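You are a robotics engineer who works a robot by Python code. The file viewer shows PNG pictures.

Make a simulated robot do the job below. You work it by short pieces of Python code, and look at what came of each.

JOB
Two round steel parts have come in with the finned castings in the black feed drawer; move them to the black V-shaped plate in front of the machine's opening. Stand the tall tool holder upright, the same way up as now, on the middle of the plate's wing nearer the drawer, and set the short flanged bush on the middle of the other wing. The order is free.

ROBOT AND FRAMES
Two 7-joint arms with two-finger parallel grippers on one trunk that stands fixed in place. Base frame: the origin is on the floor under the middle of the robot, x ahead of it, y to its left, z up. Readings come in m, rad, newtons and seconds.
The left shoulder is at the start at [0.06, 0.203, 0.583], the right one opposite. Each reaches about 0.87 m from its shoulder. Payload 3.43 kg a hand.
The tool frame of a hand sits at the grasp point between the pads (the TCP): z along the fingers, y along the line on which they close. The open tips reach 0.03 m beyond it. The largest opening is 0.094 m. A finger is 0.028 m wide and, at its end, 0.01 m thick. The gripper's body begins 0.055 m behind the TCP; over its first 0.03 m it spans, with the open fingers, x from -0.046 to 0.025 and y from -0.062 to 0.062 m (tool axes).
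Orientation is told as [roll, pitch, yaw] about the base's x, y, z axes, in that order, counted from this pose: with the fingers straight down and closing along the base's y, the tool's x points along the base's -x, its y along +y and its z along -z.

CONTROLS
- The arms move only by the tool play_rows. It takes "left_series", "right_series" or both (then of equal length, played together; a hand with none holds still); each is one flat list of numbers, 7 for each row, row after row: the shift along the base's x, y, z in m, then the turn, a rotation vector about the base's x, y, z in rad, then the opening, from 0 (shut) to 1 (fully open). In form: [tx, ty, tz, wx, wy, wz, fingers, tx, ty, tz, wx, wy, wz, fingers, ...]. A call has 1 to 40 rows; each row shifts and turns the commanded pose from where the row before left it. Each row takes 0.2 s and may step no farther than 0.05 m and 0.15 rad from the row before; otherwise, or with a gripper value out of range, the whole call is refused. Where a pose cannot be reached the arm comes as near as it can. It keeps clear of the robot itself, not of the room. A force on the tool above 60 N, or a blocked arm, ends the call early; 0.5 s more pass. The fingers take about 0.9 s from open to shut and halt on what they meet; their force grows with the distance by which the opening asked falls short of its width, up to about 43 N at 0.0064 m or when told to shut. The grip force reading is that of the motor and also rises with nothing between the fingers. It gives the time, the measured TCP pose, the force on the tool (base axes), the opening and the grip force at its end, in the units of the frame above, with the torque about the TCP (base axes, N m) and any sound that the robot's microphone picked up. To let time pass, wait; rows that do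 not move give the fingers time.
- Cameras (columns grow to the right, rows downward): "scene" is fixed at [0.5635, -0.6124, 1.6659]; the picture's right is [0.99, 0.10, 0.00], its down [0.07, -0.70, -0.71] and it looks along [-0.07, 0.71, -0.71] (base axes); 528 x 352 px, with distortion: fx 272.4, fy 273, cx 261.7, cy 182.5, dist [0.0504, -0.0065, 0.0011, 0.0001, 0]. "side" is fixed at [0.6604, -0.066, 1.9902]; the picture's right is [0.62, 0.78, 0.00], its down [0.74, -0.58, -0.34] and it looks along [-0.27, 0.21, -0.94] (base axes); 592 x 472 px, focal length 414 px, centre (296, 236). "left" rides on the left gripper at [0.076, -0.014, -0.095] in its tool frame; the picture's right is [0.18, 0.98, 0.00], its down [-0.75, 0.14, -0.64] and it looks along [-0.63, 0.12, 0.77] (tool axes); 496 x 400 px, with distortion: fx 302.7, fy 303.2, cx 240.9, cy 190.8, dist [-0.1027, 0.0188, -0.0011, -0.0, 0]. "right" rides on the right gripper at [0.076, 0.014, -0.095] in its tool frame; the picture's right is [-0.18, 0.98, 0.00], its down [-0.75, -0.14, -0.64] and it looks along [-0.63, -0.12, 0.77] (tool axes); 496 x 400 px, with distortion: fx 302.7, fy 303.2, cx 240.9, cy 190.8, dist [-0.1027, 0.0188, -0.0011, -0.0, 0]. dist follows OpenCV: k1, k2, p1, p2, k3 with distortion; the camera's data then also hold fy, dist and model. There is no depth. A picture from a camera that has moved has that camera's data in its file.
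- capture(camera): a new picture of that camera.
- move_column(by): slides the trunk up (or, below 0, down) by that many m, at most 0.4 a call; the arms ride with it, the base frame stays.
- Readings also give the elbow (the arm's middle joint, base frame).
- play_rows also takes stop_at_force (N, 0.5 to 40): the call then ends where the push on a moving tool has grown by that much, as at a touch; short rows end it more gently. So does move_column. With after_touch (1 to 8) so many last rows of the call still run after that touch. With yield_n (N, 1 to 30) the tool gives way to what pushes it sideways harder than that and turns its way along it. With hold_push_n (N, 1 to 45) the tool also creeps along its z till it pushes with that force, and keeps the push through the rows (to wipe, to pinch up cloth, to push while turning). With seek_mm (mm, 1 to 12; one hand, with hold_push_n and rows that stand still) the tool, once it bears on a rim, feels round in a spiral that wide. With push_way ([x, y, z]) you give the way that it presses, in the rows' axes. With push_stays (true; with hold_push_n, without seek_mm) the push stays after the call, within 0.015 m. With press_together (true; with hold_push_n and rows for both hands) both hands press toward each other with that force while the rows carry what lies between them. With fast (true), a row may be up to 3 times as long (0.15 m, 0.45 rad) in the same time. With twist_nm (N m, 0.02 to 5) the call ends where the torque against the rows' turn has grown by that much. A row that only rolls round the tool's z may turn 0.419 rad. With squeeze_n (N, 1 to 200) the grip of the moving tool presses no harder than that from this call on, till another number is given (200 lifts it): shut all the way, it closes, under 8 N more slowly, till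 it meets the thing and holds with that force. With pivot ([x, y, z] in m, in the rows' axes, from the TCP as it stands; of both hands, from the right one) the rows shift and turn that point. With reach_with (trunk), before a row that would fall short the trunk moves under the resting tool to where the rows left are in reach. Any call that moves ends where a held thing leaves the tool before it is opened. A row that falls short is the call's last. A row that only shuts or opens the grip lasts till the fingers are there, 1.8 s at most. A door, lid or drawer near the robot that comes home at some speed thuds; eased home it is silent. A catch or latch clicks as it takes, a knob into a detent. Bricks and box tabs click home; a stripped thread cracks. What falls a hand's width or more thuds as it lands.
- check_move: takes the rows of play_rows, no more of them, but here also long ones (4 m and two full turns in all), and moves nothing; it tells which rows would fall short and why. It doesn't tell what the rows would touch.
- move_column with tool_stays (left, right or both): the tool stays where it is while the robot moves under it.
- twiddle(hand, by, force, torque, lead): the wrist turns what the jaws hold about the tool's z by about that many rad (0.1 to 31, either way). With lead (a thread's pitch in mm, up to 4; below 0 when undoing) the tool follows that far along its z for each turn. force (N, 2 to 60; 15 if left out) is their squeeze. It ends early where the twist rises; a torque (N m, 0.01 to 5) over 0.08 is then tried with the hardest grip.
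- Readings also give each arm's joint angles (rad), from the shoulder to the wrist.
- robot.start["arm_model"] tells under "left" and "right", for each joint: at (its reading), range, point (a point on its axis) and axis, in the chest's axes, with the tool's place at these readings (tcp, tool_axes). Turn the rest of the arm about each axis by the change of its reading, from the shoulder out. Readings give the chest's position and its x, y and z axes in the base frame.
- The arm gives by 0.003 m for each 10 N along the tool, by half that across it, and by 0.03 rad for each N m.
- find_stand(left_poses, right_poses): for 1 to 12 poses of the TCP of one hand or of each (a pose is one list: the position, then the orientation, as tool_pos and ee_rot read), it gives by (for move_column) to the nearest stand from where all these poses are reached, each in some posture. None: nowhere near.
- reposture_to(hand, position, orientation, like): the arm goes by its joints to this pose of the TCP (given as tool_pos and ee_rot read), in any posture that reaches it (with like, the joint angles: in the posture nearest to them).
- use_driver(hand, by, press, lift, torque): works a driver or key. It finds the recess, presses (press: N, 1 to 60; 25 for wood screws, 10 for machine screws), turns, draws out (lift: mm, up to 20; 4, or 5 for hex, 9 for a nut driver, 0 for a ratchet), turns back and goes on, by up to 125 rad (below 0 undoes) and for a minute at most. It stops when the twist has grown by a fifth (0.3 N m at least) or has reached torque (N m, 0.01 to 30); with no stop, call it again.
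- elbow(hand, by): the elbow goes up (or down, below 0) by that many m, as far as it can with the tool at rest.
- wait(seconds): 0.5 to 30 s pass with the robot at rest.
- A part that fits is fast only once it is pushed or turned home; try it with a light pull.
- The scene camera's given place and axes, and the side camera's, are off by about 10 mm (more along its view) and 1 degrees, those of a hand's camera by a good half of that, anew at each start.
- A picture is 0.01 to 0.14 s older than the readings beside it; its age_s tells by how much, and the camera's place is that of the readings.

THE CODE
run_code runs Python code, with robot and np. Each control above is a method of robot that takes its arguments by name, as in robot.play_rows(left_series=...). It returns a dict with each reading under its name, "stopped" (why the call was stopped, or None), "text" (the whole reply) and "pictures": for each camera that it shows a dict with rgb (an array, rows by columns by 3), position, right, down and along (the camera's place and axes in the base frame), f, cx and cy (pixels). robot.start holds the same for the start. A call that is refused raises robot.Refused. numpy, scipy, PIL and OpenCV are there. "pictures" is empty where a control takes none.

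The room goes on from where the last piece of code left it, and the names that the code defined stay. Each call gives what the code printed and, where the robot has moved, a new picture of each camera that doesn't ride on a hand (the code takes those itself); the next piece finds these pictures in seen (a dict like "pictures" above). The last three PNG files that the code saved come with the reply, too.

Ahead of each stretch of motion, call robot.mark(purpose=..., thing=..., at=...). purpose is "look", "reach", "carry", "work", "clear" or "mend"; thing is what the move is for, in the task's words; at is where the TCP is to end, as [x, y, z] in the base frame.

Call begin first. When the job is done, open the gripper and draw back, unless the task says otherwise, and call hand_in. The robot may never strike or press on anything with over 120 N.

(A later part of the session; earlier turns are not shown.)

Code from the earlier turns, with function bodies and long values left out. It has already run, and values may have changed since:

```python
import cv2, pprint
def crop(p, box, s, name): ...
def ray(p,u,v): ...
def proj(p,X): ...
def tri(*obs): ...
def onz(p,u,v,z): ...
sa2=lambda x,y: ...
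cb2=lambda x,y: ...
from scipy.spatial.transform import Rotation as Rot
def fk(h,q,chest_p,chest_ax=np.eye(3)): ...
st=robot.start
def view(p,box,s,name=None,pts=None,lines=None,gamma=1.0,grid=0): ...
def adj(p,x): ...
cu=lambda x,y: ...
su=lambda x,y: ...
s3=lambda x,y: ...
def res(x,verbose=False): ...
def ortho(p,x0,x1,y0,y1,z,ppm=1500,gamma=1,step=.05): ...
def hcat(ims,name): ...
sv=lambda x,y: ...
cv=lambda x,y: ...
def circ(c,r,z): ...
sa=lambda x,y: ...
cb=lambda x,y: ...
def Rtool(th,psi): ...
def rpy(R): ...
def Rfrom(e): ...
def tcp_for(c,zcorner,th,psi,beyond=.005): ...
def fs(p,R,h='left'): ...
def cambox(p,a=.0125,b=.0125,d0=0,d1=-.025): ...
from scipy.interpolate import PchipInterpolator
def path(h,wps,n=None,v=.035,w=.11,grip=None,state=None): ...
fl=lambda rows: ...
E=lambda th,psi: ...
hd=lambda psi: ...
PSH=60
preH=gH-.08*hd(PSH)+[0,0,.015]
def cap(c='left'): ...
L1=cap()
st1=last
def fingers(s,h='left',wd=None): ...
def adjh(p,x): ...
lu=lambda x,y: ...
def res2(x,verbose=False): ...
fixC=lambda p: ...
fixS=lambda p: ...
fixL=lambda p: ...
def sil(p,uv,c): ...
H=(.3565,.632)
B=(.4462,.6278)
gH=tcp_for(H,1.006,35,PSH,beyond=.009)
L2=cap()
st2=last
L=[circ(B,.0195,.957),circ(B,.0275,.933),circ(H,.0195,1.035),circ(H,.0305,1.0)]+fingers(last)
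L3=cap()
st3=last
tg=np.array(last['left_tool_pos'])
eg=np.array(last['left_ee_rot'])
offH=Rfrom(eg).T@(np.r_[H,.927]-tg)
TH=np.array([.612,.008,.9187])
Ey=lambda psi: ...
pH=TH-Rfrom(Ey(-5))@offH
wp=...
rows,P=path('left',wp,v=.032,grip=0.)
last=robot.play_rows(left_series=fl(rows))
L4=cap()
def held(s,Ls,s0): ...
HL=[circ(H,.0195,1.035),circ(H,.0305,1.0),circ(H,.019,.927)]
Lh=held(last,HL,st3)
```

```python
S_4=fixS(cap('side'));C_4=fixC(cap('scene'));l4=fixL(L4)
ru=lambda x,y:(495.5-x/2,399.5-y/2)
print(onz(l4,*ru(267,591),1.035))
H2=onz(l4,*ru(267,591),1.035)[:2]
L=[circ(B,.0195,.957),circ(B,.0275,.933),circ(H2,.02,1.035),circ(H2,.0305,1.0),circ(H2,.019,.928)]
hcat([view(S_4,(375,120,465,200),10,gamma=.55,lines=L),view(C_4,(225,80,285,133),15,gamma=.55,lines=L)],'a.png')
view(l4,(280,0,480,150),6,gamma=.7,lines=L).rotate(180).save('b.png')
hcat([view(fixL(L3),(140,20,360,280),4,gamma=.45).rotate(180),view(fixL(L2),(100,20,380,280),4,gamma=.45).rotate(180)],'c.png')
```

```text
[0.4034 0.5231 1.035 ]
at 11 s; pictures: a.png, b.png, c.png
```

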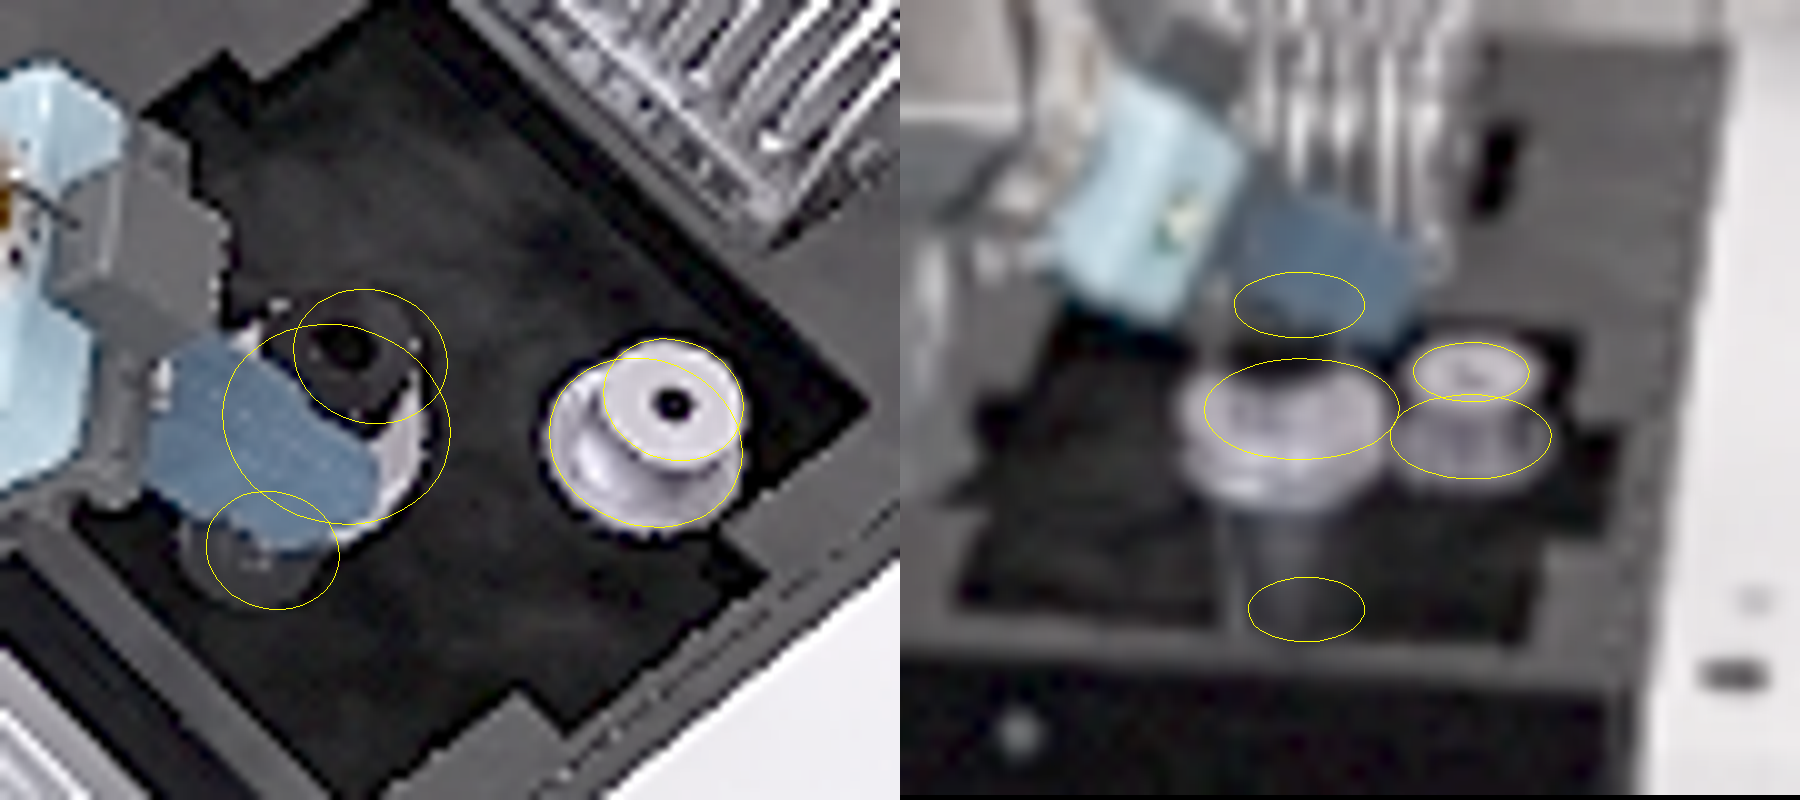

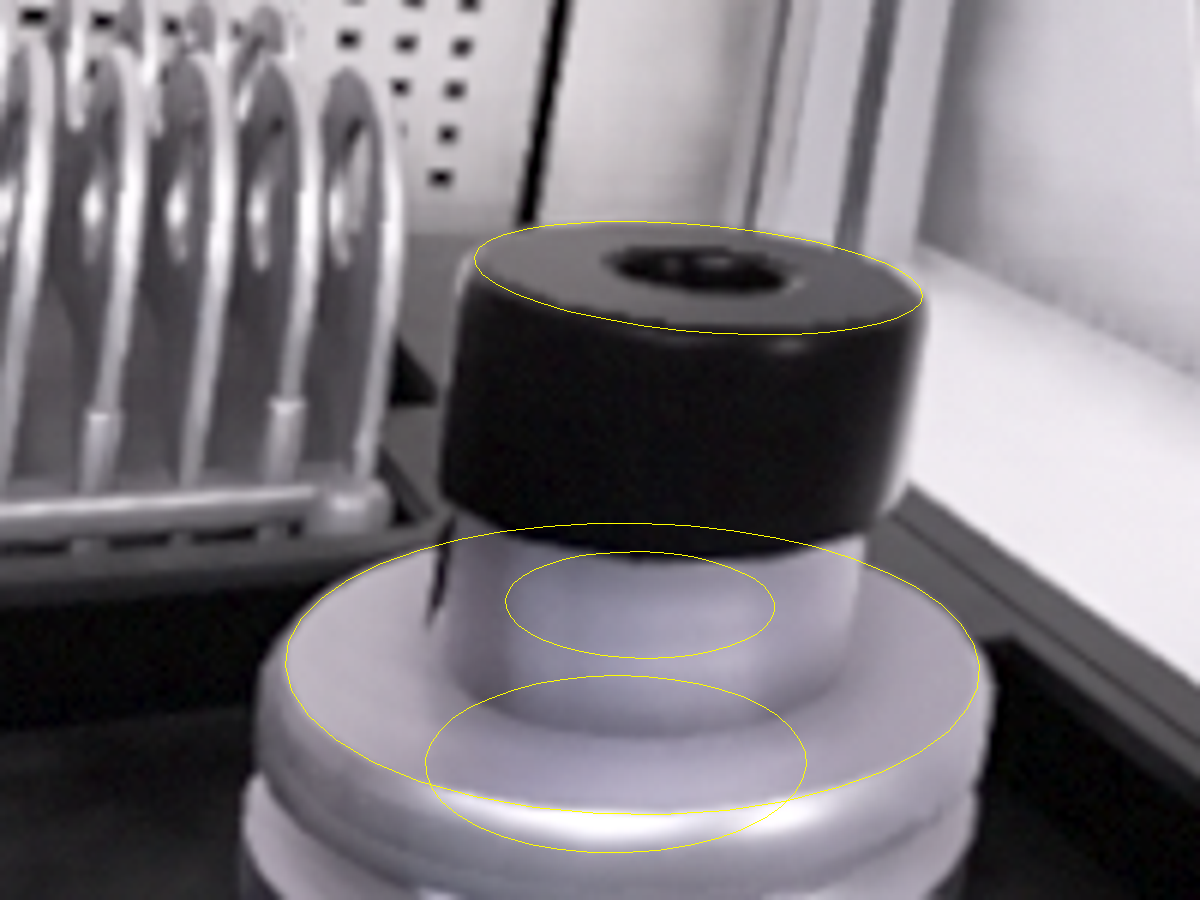

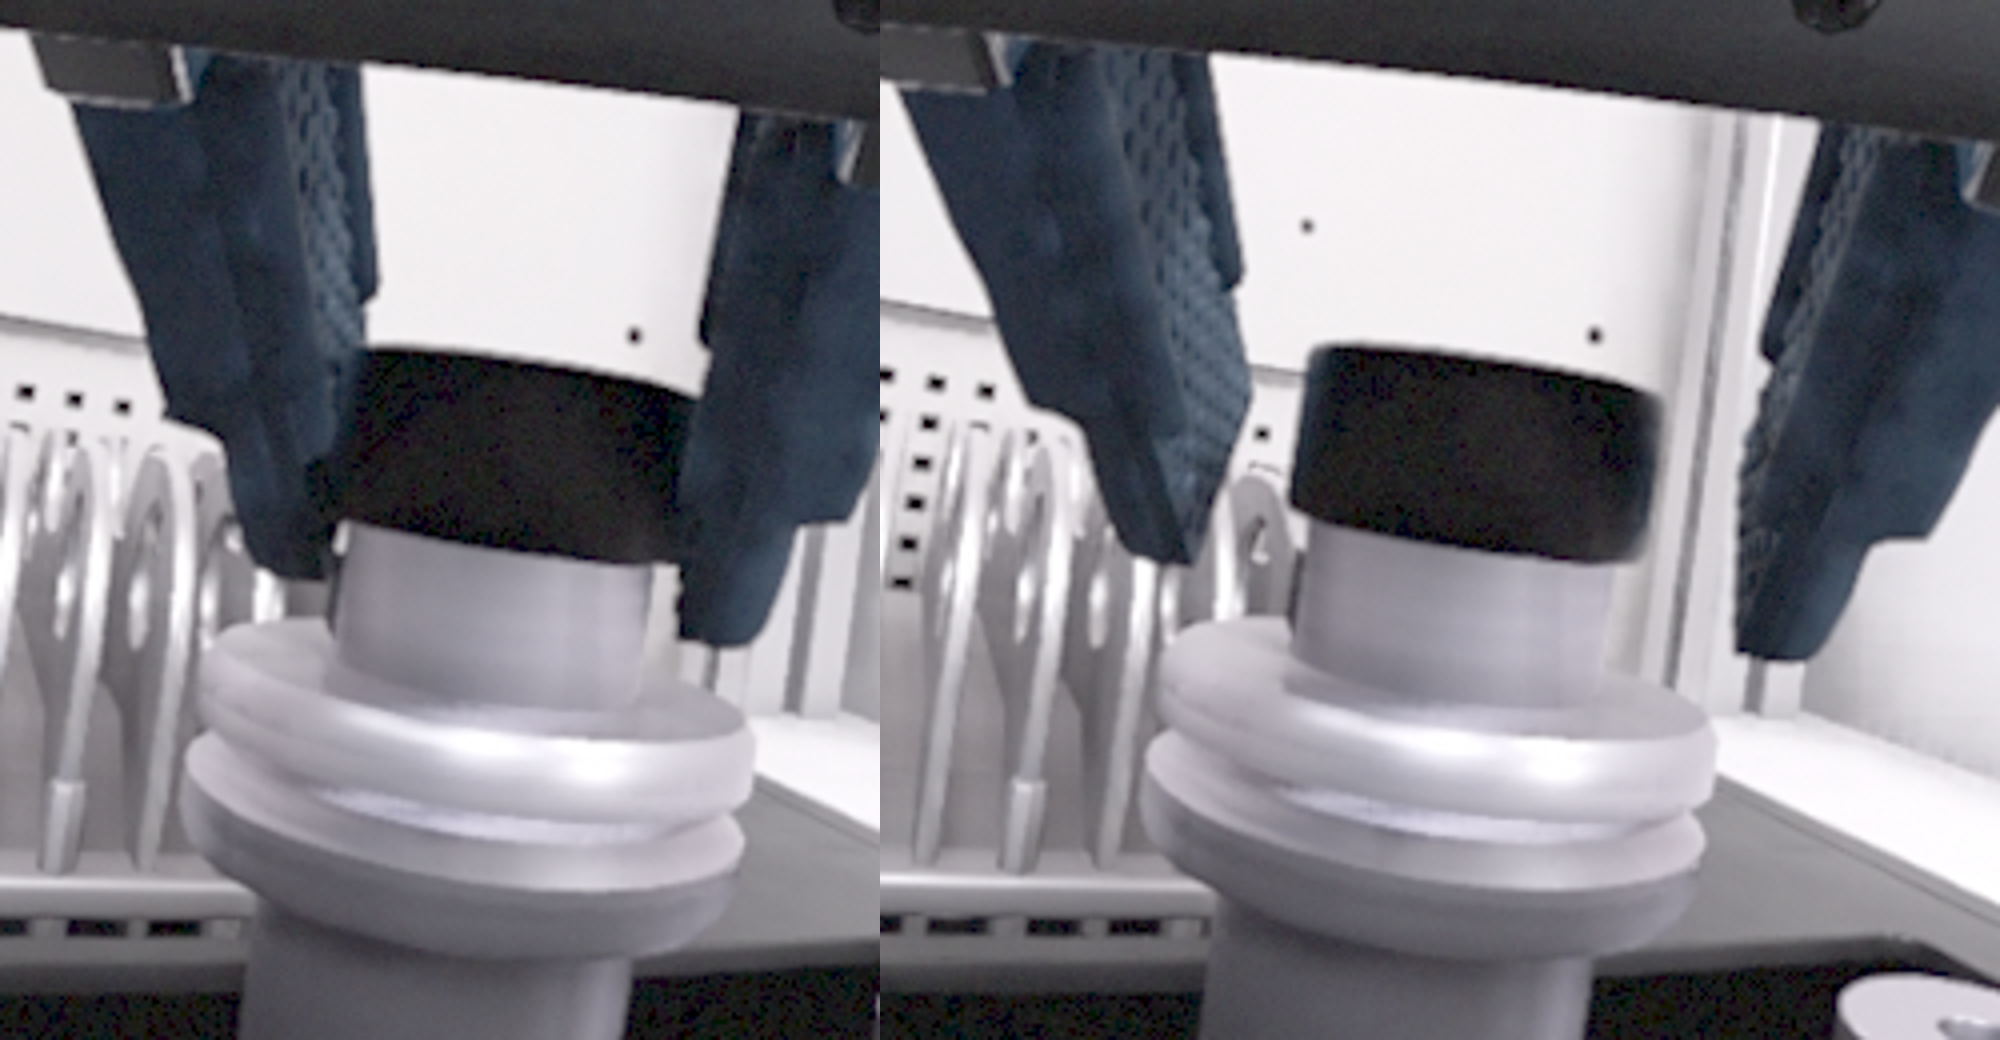

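```python
X,e=tri((l4,479.5-702/6,149.5-272/6),(S_4,375+346/10-.5,120+349/10-.5));print(X,e)
bu=lambda x,y:(479.5-x/6,149.5-y/6)
H2=X[:2].copy()
for k,a,b in [('nut',(452,370),(918,400)),('flange',(256,720),(994,720))]: print(k,sil(l4,bu(*a),H2),sil(l4,bu(*b),H2))
PS2=45
g2=np.r_[H2,.991]+.002*hd(PS2)
rows,P=path('left',[(g2-.055*hd(PS2)+[0,0,.08],E(35,PS2)),(g2-.03*hd(PS2)+[0,0,.028],E(35,PS2)),(g2,E(35,PS2))],n=13,grip=1.)
lat=np.array([-hd(PS2)[1],hd(PS2)[0],0])
print(np.c_[(P[:,:3]-np.r_[H2,0])@hd(PS2),(P[:,:3]-np.r_[H2,0])@lat,P[:,2]])
print(robot.check_move(left_series=fl(rows))['text'])
```

```text
[0.3995 0.5172 1.0373] [0.0012, 0.0012]
nut (0.0184, 1.0269) (-0.0215, 1.0275)
flange (0.0297, 0.9975) (-0.0325, 0.9997)
[[-0.0343 -0.0628  1.0892]
 [-0.0361 -0.0588  1.0892]
 [-0.0412 -0.0476  1.0885]
 [-0.0481 -0.0308  1.0861]
 [-0.0534 -0.0146  1.0812]
 [-0.0546 -0.0036  1.075 ]
 [-0.051   0.0014  1.0672]
 [-0.0448  0.0021  1.0528]
 [-0.0371  0.0009  1.0352]
 [-0.0284  0.      1.0195]
 [-0.0178  0.      1.0072]
 [-0.0072  0.      0.9979]
 [-0.0004  0.      0.9927]
 [ 0.002   0.      0.991 ]]
every row is in reach
at 11 s; pictures: scene, side
```

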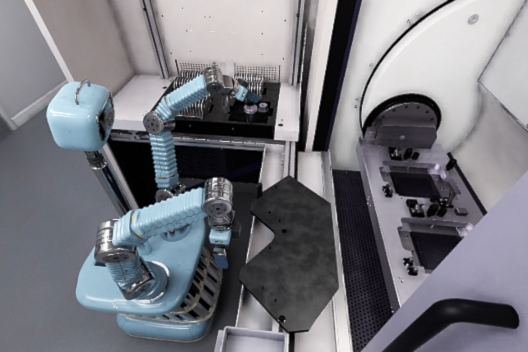

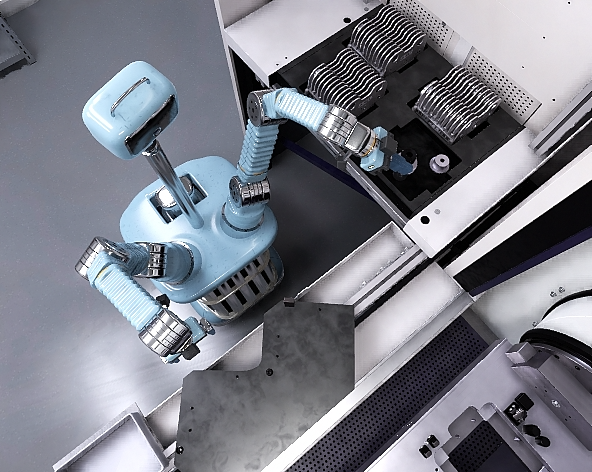

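```python
H2=np.array([.4008,.5183])
g2=np.r_[H2,.991]+.002*hd(PS2)
rows,P=path('left',[(g2-.055*hd(PS2)+[0,0,.08],E(35,PS2)),(g2-.03*hd(PS2)+[0,0,.028],E(35,PS2)),(g2,E(35,PS2))],n=13,grip=1.)
robot.mark(purpose='mend',thing='tall tool holder',at=fl(g2))
last=robot.play_rows(left_series=fl(rows));print(last['text'])
L5=cap();st5=last;S_5=fixS(cap('side'))
HL=[circ(H2,.02,1.036),circ(H2,.031,1.0),circ(H2,.031,.984),circ(H2,.019,.928)]
hcat([view(fixL(L5),(0,0,496,400),2,gamma=.6,lines=HL+fingers(last)).rotate(180),view(S_5,(360,120,450,205),9,gamma=.6,lines=HL[:1])],'a.png')
```

```text
time_s: 14.3
left_tool_pos: [0.4021, 0.5204, 0.9905]
left_ee_rot: [-0.002, -0.963, 0.783]
left_wrist_force: [-0.2, -0.9, 0.4]
left_torque: [-0.03, -0.02, -0.03]
left_width: 0.0936
left_finger_force: 0.1
left_joint angles: [-0.162, -0.323, -0.225, 1.613, -1.025, 1.021, 0.724]
left_elbow: [-0.0123, 0.3374, 1.0051]
right_tool_pos: [0.4242, -0.2022, 0.9698]
right_ee_rot: [-0.002, 0.001, 0.0]
right_wrist_force: [0.4, 0.8, -0.6]
right_torque: [-0.01, 0.02, 0.03]
right_width: 0.0941
right_finger_force: 0.0
right_joint angles: [-0.815, 0.223, -0.525, 1.089, -0.241, 1.953, 0.215]
right_elbow: [0.1426, -0.2551, 1.026]
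left joints allow a turn about the tool's z of: [3.84, -2.443]
trunk travel left (down, up): [-0.25, 0.0]
chest position: [-0.0002, -0.0003, 0.694]
chest axes: [[1.0, 0.0, -0.0014], [0.0, 1.0, -0.0006], [0.0014, 0.0006, 1.0]]
at 14 s; pictures: scene, side, a.png
```

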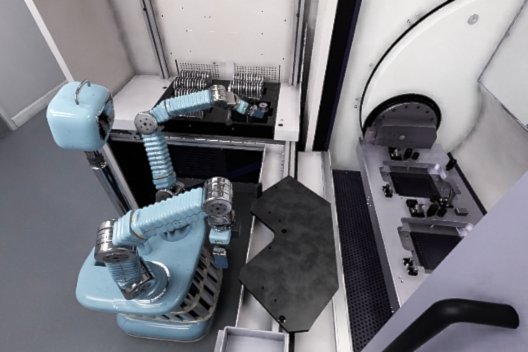

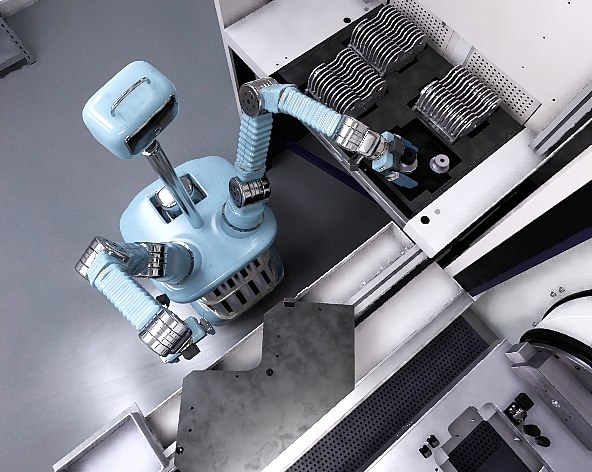

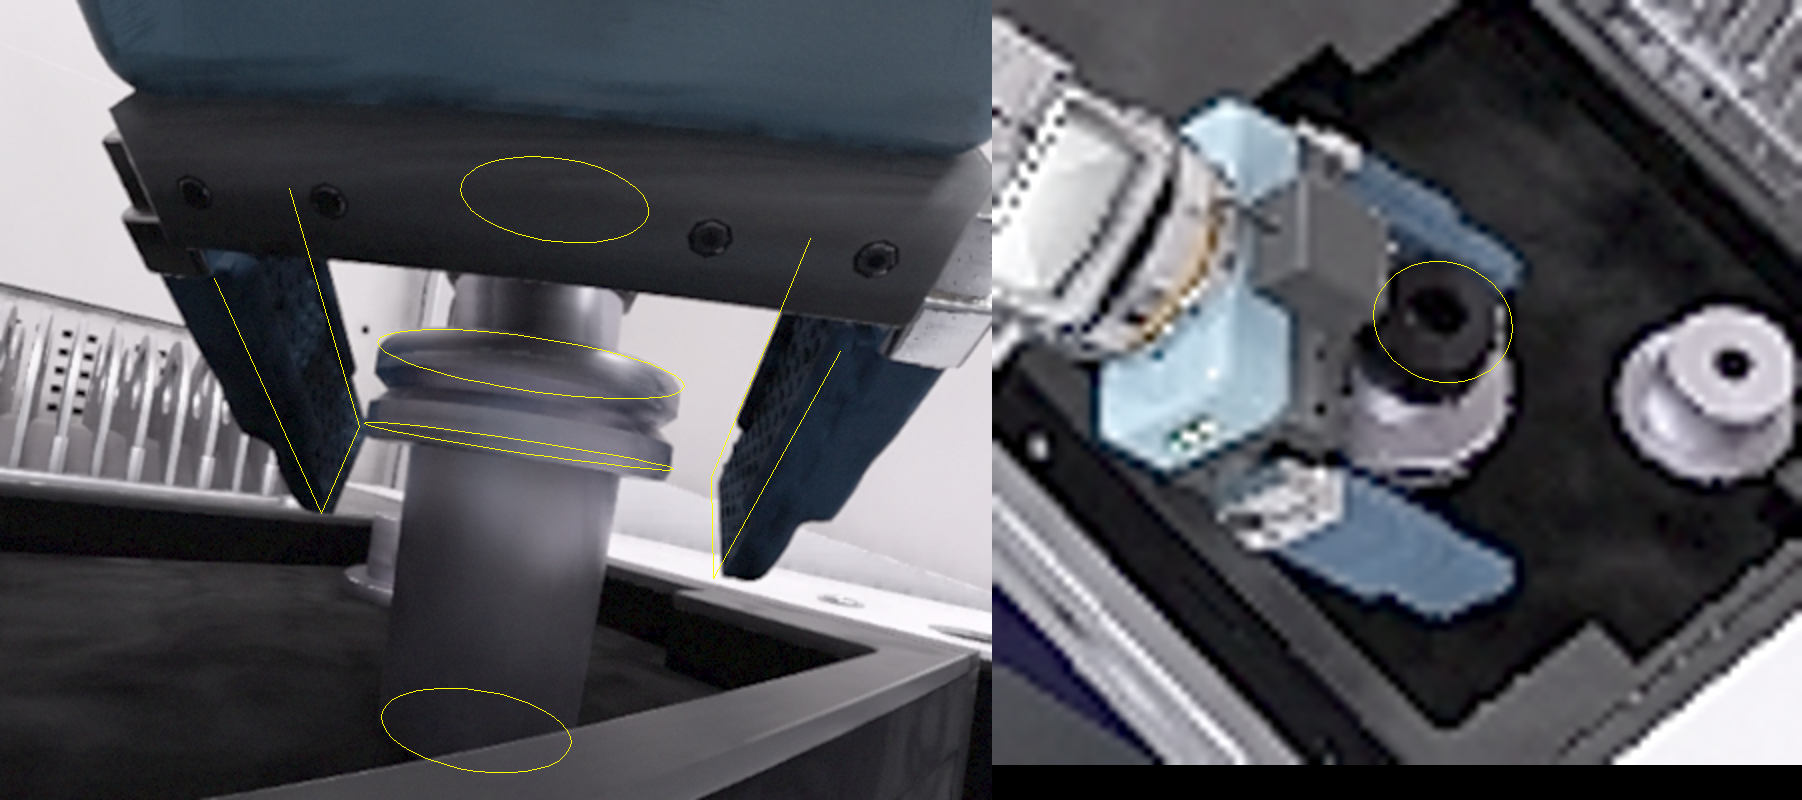

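```python
last=robot.play_rows(left_series=[0,0,0,0,0,0,0.]);print(last['left_width'],last['left_finger_force'],last['left_tool_pos'],last['left_ee_rot'],last.get('left_mean force'),last['stopped'])
L6=cap();st6=last
robot.mark(purpose='mend',thing='tall tool holder',at=fl(g2+[0,0,.013]))
last=robot.play_rows(left_series=fl([[0,0,dz,0,0,0,0] for dz in(.003,.005,.005,0,0,0)]));print(last['text'])
L7=cap();st7=last
hcat([view(fixL(L6),(60,0,420,300),3,gamma=.6,lines=HL).rotate(180),view(fixL(L7),(60,0,420,300),3,gamma=.6,lines=held(last,HL,st6)).rotate(180)],'a.png')
```

```text
0.0654 42.7 [0.4021, 0.5207, 0.9909] [0.001, -0.96, 0.788] [-1.59, -0.08, -0.1] None
time_s: 16.8
left_tool_pos: [0.403, 0.5191, 1.0049]
left_ee_rot: [0.0, -0.96, 0.789]
left_wrist_force: [-0.4, -0.6, -11.1]
left_mean force: [-0.07, -0.15, -11.7]
left_torque: [0.03, -0.03, -0.03]
left_width: 0.0654
left_finger_force: 42.5
left_joint angles: [-0.166, -0.305, -0.209, 1.555, -1.012, 1.066, 0.702]
left_elbow: [-0.0032, 0.3351, 1.0057]
right_tool_pos: [0.4252, -0.2014, 0.9693]
right_ee_rot: [-0.002, 0.001, 0.0]
right_wrist_force: [-1.0, -1.0, 0.3]
right_mean force: [0.2, 0.15, -0.08]
right_torque: [-0.03, -0.01, -0.02]
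right_width: 0.0941
right_finger_force: 0.0
right_joint angles: [-0.815, 0.222, -0.525, 1.089, -0.243, 1.953, 0.215]
right_elbow: [0.1462, -0.2555, 1.0277]
left joints allow a turn about the tool's z of: [3.84, -2.443]
trunk travel left (down, up): [-0.25, 0.0]
chest position: [0.0002, 0.0003, 0.694]
chest axes: [[1.0, 0.0, -0.0021], [0.0, 1.0, -0.0014], [0.0021, 0.0014, 1.0]]
at 17 s; pictures: scene, side
```

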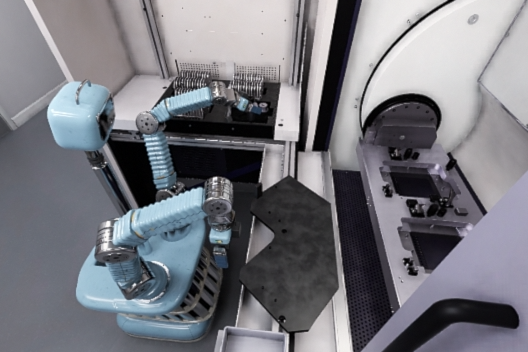

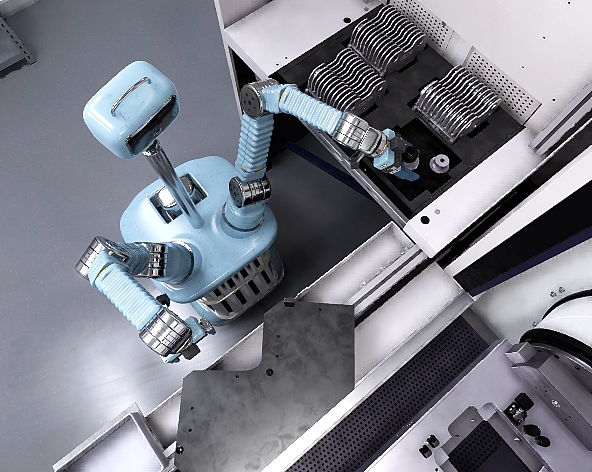

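```python
L8=cap()
hcat([view(fixL(L6),(100,0,380,300),3,gamma=.6,lines=HL).rotate(180),view(fixL(L7),(100,0,380,300),3,gamma=.6,lines=held(last,HL,st6)).rotate(180)],'d.png')
def shift(a,b,box):
    g=lambda p:cv2.GaussianBlur(cv2.cvtColor(p['rgb'],cv2.COLOR_RGB2GRAY).astype(np.float32),(0,0),.8)[box[1]:box[3],box[0]:box[2]]
    W=np.eye(2,3,dtype=np.float32)
    try:
        cc,W=cv2.findTransformECC(g(a),g(b),W,cv2.MOTION_TRANSLATION,(3,100,1e-6));return round(cc,3),W[:,2]
    except Exception as e: return str(e)[:50]
print(shift(L6,L7,(190,150,290,240)),shift(L7,L8,(190,150,290,240)),shift(L5,L6,(190,150,290,240)))
```

```text
(0.988, array([0.0341, 0.0181], dtype=float32)) (1.0, array([0.0066, 0.0057], dtype=float32)) (0.902, array([-4.2552, -0.6722], dtype=float32))
at 17 s; pictures: d.png
```

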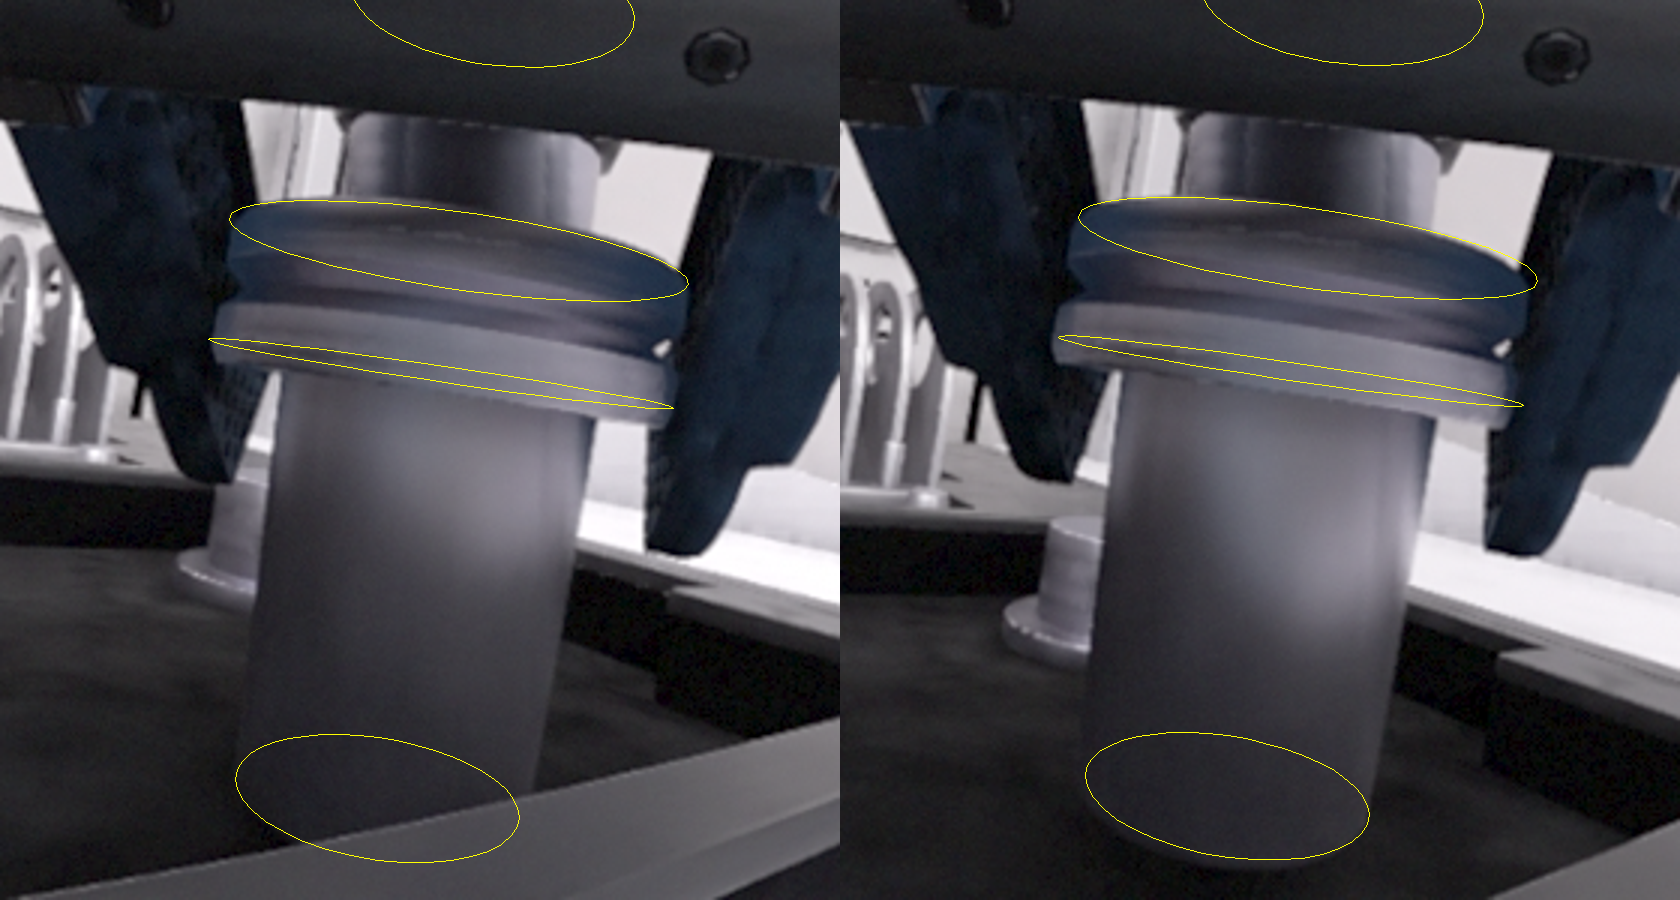

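```python
tg=np.array(st6['left_tool_pos']);eg=np.array(st6['left_ee_rot'])
offH=Rfrom(eg).T@(np.r_[H2,.927]-tg)
pH=TH-Rfrom(Ey(5))@offH;print(pH)
robot.mark(purpose='carry',thing='tall tool holder',at=fl(pH))
rows,P=path('left',[((.406,.514,1.043),Ey(44))],n=6,grip=0.)
last=robot.play_rows(left_series=fl(rows));print(last['left_tool_pos'],last['left_ee_rot'],last['left_width'],last['left_wrist_force'],last['stopped'])
L9=cap();print(shift(L7,L9,(190,150,290,240)))
def path2(h,wps,n,ramp,grip):
    s=last
    Q=np.array([np.r_[s[h+'_tool_pos'],s[h+'_ee_rot']]]+[np.r_[p,e] for p,e in wps])
    u=np.r_[0,np.cumsum(np.linalg.norm(np.diff(Q[:,:3],axis=0),axis=1))];f=PchipInterpolator(u,Q)
    uu=np.linspace(0,u[-1],600);sl=np.r_[0,np.cumsum(np.linalg.norm(np.diff(f(uu)[:,:3],axis=0),axis=1))]
    k=np.arange(n)+.5;sp=np.minimum(1,np.minimum(k,n-k)/ramp);t=np.r_[0,np.cumsum(sp)];P=f(np.interp(t/t[-1]*sl[-1],sl,uu))
    g=np.full(n,grip) if np.isscalar(grip) else np.array(grip)
    return np.array([np.r_[P[i+1,:3]-P[i,:3],Rot.from_matrix(Rfrom(P[i+1,3:])@Rfrom(P[i,3:]).T).as_rotvec(),g[i]] for i in range(n)]),P
rows,P=path2('left',[((.475,.42,1.048),Ey(35)),((.56,.23,1.046),Ey(18)),((.605,.06,1.034),Ey(7)),(pH+[0,0,.016],Ey(5))],28,6,0.)
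cam=np.array([p[:3]+Rfrom(p[3:])@[.085,-.016,-.107] for p in P])
print(np.c_[P[:,:3],cam]);print(robot.check_move(left_series=fl(rows))['text'])
```

```text
[0.6145 0.009  0.9826]
[0.4063, 0.5154, 1.0426] [0.002, -0.957, 0.759] 0.0654 [-0.8, -0.3, -11.7] None
(0.916, array([0.906 , 0.1594], dtype=float32))
[[ 0.4063  0.5154  1.0426  0.3185  0.4098  1.0347]
 [ 0.4077  0.5138  1.0427  0.3196  0.4083  1.0349]
 [ 0.4118  0.5088  1.0432  0.3229  0.4041  1.0352]
 [ 0.4185  0.5005  1.0439  0.3283  0.397   1.0359]
 [ 0.4279  0.4888  1.0448  0.3358  0.3869  1.0368]
 [ 0.4396  0.4735  1.046   0.3451  0.3738  1.0378]
 [ 0.4533  0.4543  1.0471  0.3559  0.3575  1.0389]
 [ 0.4674  0.4328  1.0479  0.3668  0.3393  1.0396]
 [ 0.4804  0.4105  1.048   0.3765  0.3206  1.0397]
 [ 0.4926  0.3879  1.0479  0.3856  0.3018  1.0397]
 [ 0.5043  0.3649  1.0478  0.3941  0.283   1.0395]
 [ 0.5155  0.3417  1.0476  0.4022  0.264   1.0393]
 [ 0.526   0.3183  1.0473  0.4099  0.245   1.0391]
 [ 0.5361  0.2945  1.047   0.4173  0.2257  1.0388]
 [ 0.5455  0.2706  1.0467  0.4243  0.2061  1.0384]
 [ 0.5544  0.2464  1.0463  0.4309  0.1862  1.038 ]
 [ 0.5626  0.222   1.0458  0.4373  0.1659  1.0376]
 [ 0.5703  0.1974  1.0452  0.4432  0.1453  1.0369]
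 [ 0.5774  0.1727  1.0442  0.4489  0.1245  1.036 ]
 [ 0.5842  0.1479  1.043   0.4542  0.1035  1.0347]
 [ 0.5905  0.123   1.0412  0.4594  0.0823  1.0329]
 [ 0.5965  0.0981  1.0389  0.4644  0.0608  1.0307]
 [ 0.6022  0.0731  1.0359  0.4691  0.039   1.0277]
 [ 0.6069  0.0506  1.0312  0.4733  0.019   1.0229]
 [ 0.6101  0.0344  1.0212  0.4761  0.0044  1.0129]
 [ 0.6122  0.0231  1.0116  0.4779 -0.0059  1.0033]
 [ 0.6135  0.0153  1.0044  0.4791 -0.0131  0.9961]
 [ 0.6143  0.0106  1.      0.4798 -0.0175  0.9918]
 [ 0.6145  0.009   0.9986  0.4801 -0.0189  0.9903]]
every row is in reach
at 18 s; pictures: scene, side
```

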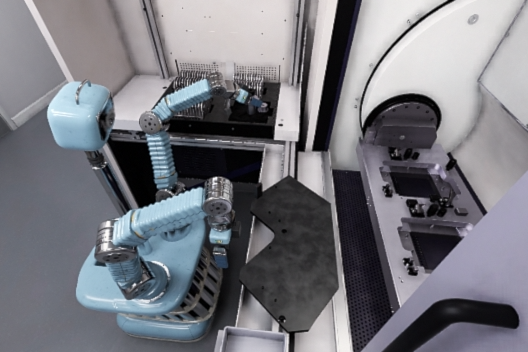

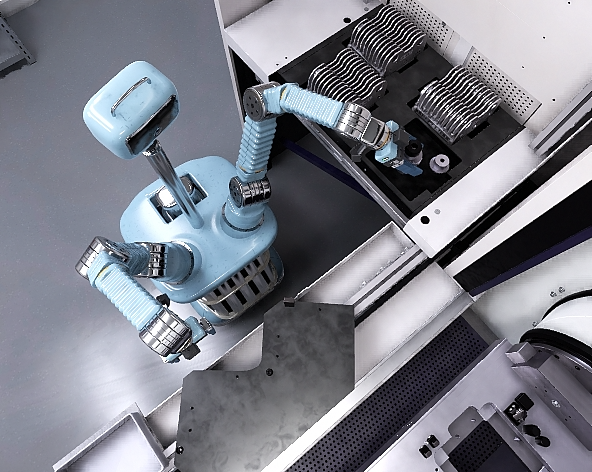

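```python
last=robot.play_rows(left_series=fl(rows));print(last['text'])
L10=cap();st10=last;print(shift(L7,L10,(190,150,290,240)))
Lh=held(last,HL,st6)
hcat([view(fixL(L10),(0,0,496,400),2,gamma=.6,lines=Lh).rotate(180),view(fixC(cap('scene')),(240,150,340,250),8,gamma=.6,lines=Lh)],'e.png')
```

```text
time_s: 25.0
left_tool_pos: [0.6147, 0.008, 0.9988]
left_ee_rot: [-0.002, -0.961, 0.091]
left_wrist_force: [-1.0, -0.5, -13.1]
left_torque: [-0.02, -0.02, 0.0]
left_width: 0.0651
left_finger_force: 43.0
left_joint angles: [-0.627, 0.511, 0.18, 1.042, -1.063, 1.18, 0.885]
left_elbow: [0.2188, 0.1843, 0.9999]
right_tool_pos: [0.4235, -0.2024, 0.9691]
right_ee_rot: [0.0, 0.001, 0.0]
right_wrist_force: [0.2, 0.2, -0.6]
right_torque: [-0.01, -0.02, -0.02]
right_width: 0.0941
right_finger_force: 0.1
right_joint angles: [-0.819, 0.22, -0.524, 1.093, -0.244, 1.953, 0.218]
right_elbow: [0.1436, -0.2547, 1.0218]
left joints allow a turn about the tool's z of: [3.84, -2.094]
trunk travel left (down, up): [-0.25, 0.0]
chest position: [0.0034, -0.0004, 0.695]
chest axes: [[1.0, 0.0, -0.0031], [0.0, 1.0, 0.0005], [0.0031, -0.0005, 1.0]]
(0.552, array([2.1094, 0.6115], dtype=float32))
at 25 s; pictures: scene, side, e.png
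```

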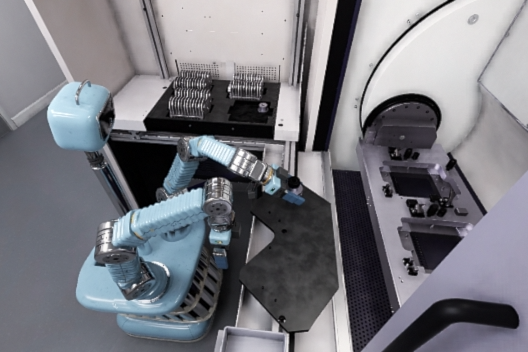

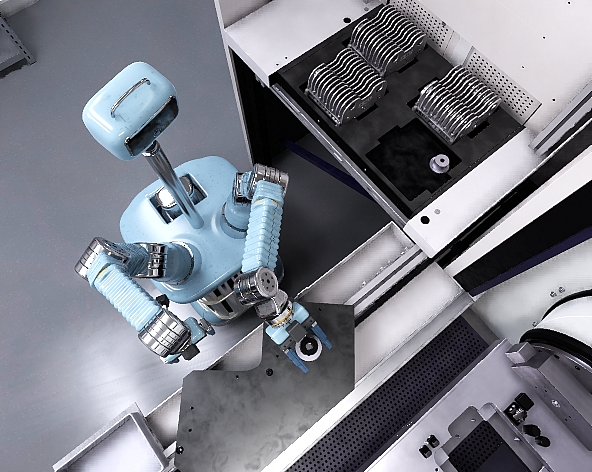

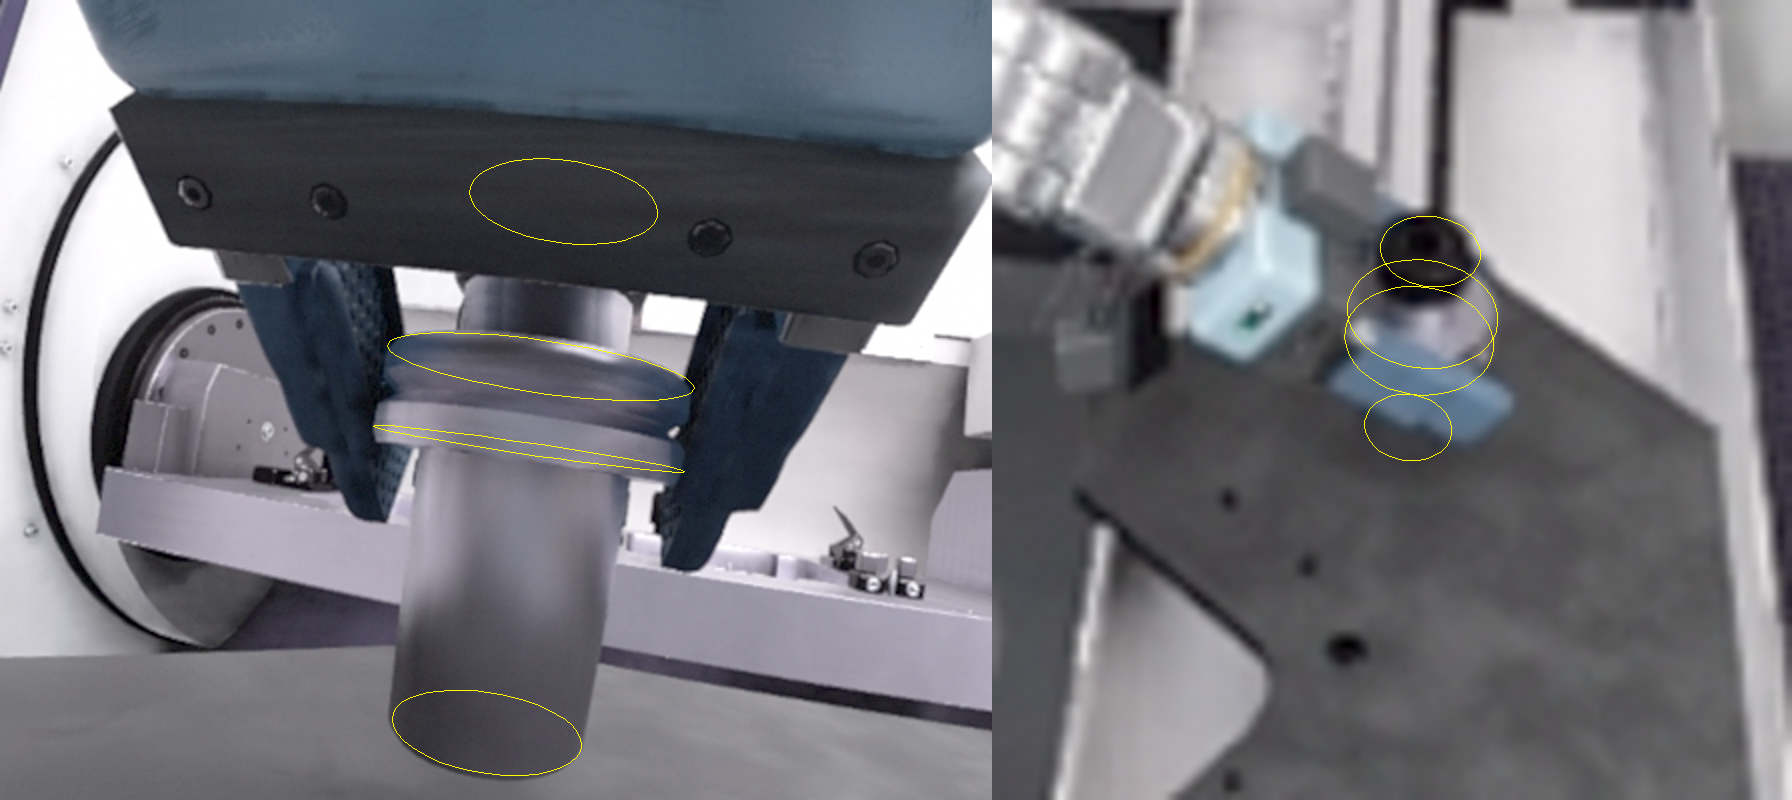

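```python
last=robot.play_rows(left_series=fl([[0,0,-dz,0,0,0,0] for dz in(.004,.004,.003)+(.002,)*8]),stop_at_force=6);print(last['text'])
L11=cap();st11=last
view(fixL(L11),(0,0,496,400),2,gamma=.6,lines=held(last,HL,st6)).rotate(180).save('f.png')
```

```text
time_s: 27.7
left_tool_pos: [0.614, 0.0087, 0.9761]
left_ee_rot: [0.002, -0.962, 0.092]
left_wrist_force: [0.6, -0.1, -9.1]
left_torque: [0.02, -0.08, 0.0]
left_width: 0.0651
left_finger_force: 42.9
left_joint angles: [-0.618, 0.48, 0.166, 1.154, -1.08, 1.124, 0.951]
left_elbow: [0.2113, 0.1941, 1.0057]
right_tool_pos: [0.4235, -0.2024, 0.969]
right_ee_rot: [0.0, 0.001, 0.0]
right_wrist_force: [0.6, -0.1, 0.1]
right_torque: [-0.01, -0.02, -0.01]
right_width: 0.0941
right_finger_force: 0.1
right_joint angles: [-0.817, 0.22, -0.525, 1.091, -0.243, 1.953, 0.216]
right_elbow: [0.1464, -0.2536, 1.0247]
left joints allow a turn about the tool's z of: [4.014, -2.094]
trunk travel left (down, up): [-0.25, 0.0]
chest position: [0.0033, -0.0004, 0.6949]
chest axes: [[1.0, 0.0, -0.0029], [0.0, 1.0, 0.0004], [0.0029, -0.0004, 1.0]]
stopped in row 11 (left hand): the force on the tool changed by as much as was asked; the commanded pose now lies on the row's line, as far along as the tool got
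at 28 s; pictures: scene, side, f.png
```

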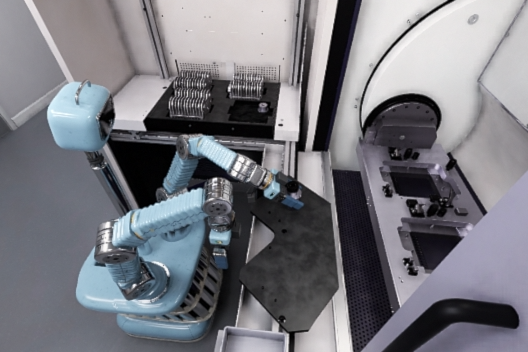

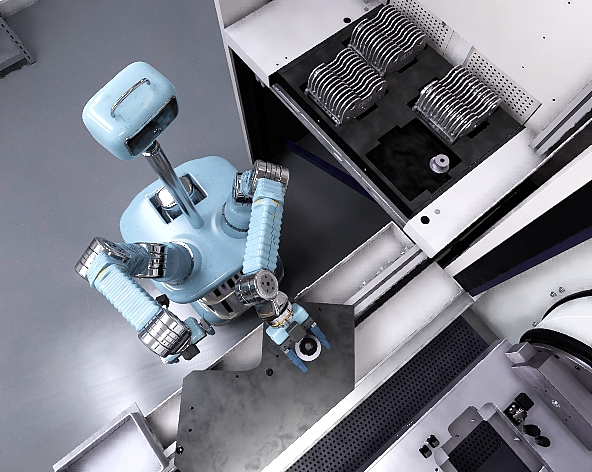

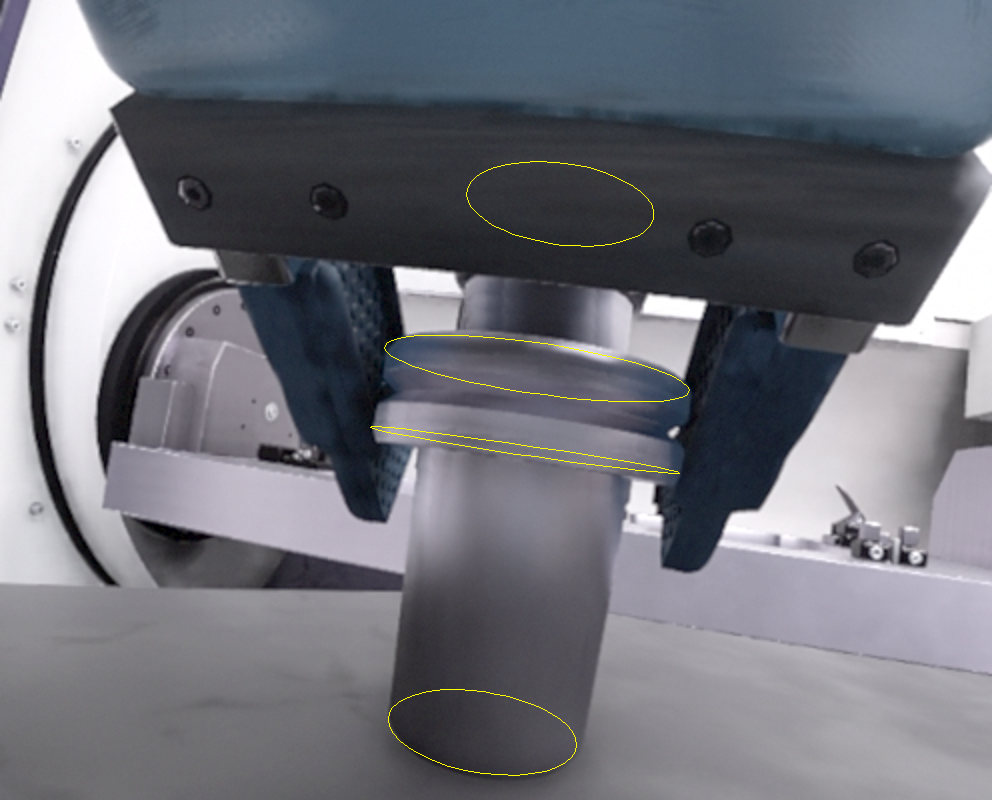

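```python
CP=np.array([0.0,0,.694])
def ikstep(q,p,R,h='left'):
    q=np.array(q,float)
    for _ in range(30):
        t,T,Pj,A=fk(h,q,CP)
        e=np.r_[p-t,Rot.from_matrix(R@T.T).as_rotvec()]
        if np.linalg.norm(e)<2e-4:break
        J=np.vstack([np.cross(A,t-Pj).T,A.T]);q+=J.T@np.linalg.solve(J@J.T+1e-4*np.eye(6),e)
    return q
def sim(q,P,h='left'):
    out=[]
    for p in P: q=ikstep(q,p[:3],Rfrom(p[3:]),h);out.append(q)
    return np.array(out)
# casting top from hand picture + side picture
l1=fixL(L1)
for uv in [(290,488),(355,493),(430,505),(470,510)]:
    o,d=ray(l1,*ru(*uv));print([ (o+d*(y-o[1])/d[1]) for y in(.715,.735)])
_,Pt=path('left',[((.385,.39,1.04),E(55,30)),(preH,E(35,60)),(gH,E(35,60))],grip=1.,state={'left_tool_pos':[.4243,.203,.968],'left_ee_rot':[0,0,0]})
print('sim',sim(st['left_joint angles'],Pt)[-1],'real',st2['left_joint angles'])
def boxd(X,lo,hi): return np.linalg.norm(np.maximum(0,np.maximum(np.array(lo)-X,X-np.array(hi))),axis=-1)
def clear(q):
    t,T,Pj,A=fk('left',q,CP);a=(Pj[4]-Pj[5])/np.linalg.norm(Pj[4]-Pj[5])
    X=Pj[5]+np.linspace(0,.26,30)[:,None]*a
    return Pj[3],round(float(boxd(X,(.02,.48,.9),(.183,.66,1.04)).min()),3),round(float(boxd(Pj[3],(-.4,.43,.85),(.6,.9,.953))),3)
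for s in (st1,st2,st5):print('was',clear(s['left_joint angles']))
for psi in (25,30,35,40,45):
    gB=tcp_for(B,.9355,32,psi,.008)
    _,Pt=path('left',[((.549,.003,1.036),E(35,5)),((.49,.2,1.06),E(34,12)),((.43,.48,1.05),E(32,psi)),(gB+[0,0,.04],E(32,psi)),(gB,E(32,psi))],grip=1.)
    Q=sim(last['left_joint angles'],Pt);print(psi,Q[-1],clear(Q[-1]))
```

```text
[array([0.275 , 0.715 , 1.0204]), array([0.2762, 0.735 , 1.0187])]
[array([0.3031, 0.715 , 1.0217]), array([0.3064, 0.735 , 1.0202])]
[array([0.3385, 0.715 , 1.0205]), array([0.3444, 0.735 , 1.0188])]
[array([0.3586, 0.715 , 1.0203]), array([0.3659, 0.735 , 1.0187])]
sim [-0.1422 -0.2139 -0.4155  1.2736 -0.9831  1.1197  0.6143] real [-0.101, -0.218, -0.38, 1.267, -0.967, 1.121, 0.602]
was (array([-0.0344,  0.3298,  1.0022]), 0.122, 0.112)
was (array([0.0188, 0.3367, 1.0107]), 0.089, 0.11)
was (array([-0.0146,  0.3371,  1.0045]), 0.106, 0.106)
25 [-0.5207 -0.2096 -0.976   1.3684 -0.3138  0.7077 -0.2079] (array([0.0288, 0.368 , 0.9967]), 0.014, 0.076)
30 [-0.4183 -0.1935 -0.8662  1.3998 -0.4322  0.6805 -0.0387] (array([0.0305, 0.36  , 1.0011]), 0.019, 0.085)
35 [-0.3259 -0.1769 -0.7632  1.4235 -0.5597  0.6717  0.1392] (array([0.0338, 0.353 , 1.0049]), 0.028, 0.093)
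40 [-0.2482 -0.1594 -0.6712  1.4393 -0.6892  0.6826  0.3179] (array([0.0384, 0.3472, 1.0079]), 0.038, 0.099)
45 [-0.1865 -0.1402 -0.5923  1.4473 -0.8112  0.7122  0.4877] (array([0.0444, 0.3427, 1.0103]), 0.049, 0.104)
at 28 s; pictures: none, as the robot has not moved
```

```python
t=np.array(last['left_tool_pos']);HP=(t+Rfrom(last['left_ee_rot'])@offH);print(HP)
end=t-.075*hd(5)+[0,0,.072]
rows,P=path2('left',[(t-.035*hd(5)+[0,0,.026],Ey(5)),(end,Ey(5))],7,3,1.)
rel=[[0,0,-.0015,0,0,0,0.],[0,0,0,0,0,0,1.]]
assert robot.check_move(left_series=fl(rel)+fl(rows))['text'].startswith('every')
robot.mark(purpose='clear',thing='tall tool holder',at=fl(end))
last=robot.play_rows(left_series=fl(rel));print(last['left_tool_pos'],last['left_width'],last['left_wrist_force'],last['stopped'])
L12=cap()
assert last['left_width']>.088
rows,P=path2('left',[(t-.035*hd(5)+[0,0,.026],Ey(5)),(end,Ey(5))],7,3,1.)
last=robot.play_rows(left_series=fl(rows));print(last['text'])
L13=cap();st13=last
hcat([view(fixL(L12),(0,0,496,400),2,gamma=.6).rotate(180),view(fixL(L13),(0,0,496,400),2,gamma=.6,lines=held(st11,HL,st6)).rotate(180)],'g.png')
```

```text
[0.6116 0.0077 0.9122]
[0.6121, 0.0099, 0.9754] 0.094 [0.7, -0.2, -0.1] None
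time_s: 30.3
left_tool_pos: [0.5422, 0.0003, 1.0466]
left_ee_rot: [0.001, -0.961, 0.09]
left_wrist_force: [0.0, -0.5, -0.4]
left_torque: [-0.03, 0.0, -0.01]
left_width: 0.094
left_finger_force: 0.1
left_joint angles: [-0.744, 0.41, 0.195, 1.068, -1.063, 1.333, 0.897]
left_elbow: [0.1789, 0.1944, 1.019]
right_tool_pos: [0.4232, -0.2025, 0.9691]
right_ee_rot: [0.0, 0.001, 0.0]
right_wrist_force: [0.6, 0.1, -0.4]
right_torque: [0.02, 0.02, -0.01]
right_width: 0.0941
right_finger_force: 0.1
right_joint angles: [-0.817, 0.222, -0.525, 1.091, -0.243, 1.953, 0.216]
right_elbow: [0.1471, -0.2551, 1.0263]
left joints allow a turn about the tool's z of: [3.84, -2.094]
trunk travel left (down, up): [-0.25, 0.0]
chest position: [0.0009, -0.0004, 0.6933]
chest axes: [[1.0, 0.0, -0.002], [0.0, 1.0, 0.0005], [0.002, -0.0005, 1.0]]
at 30 s; pictures: scene, side, g.png
```

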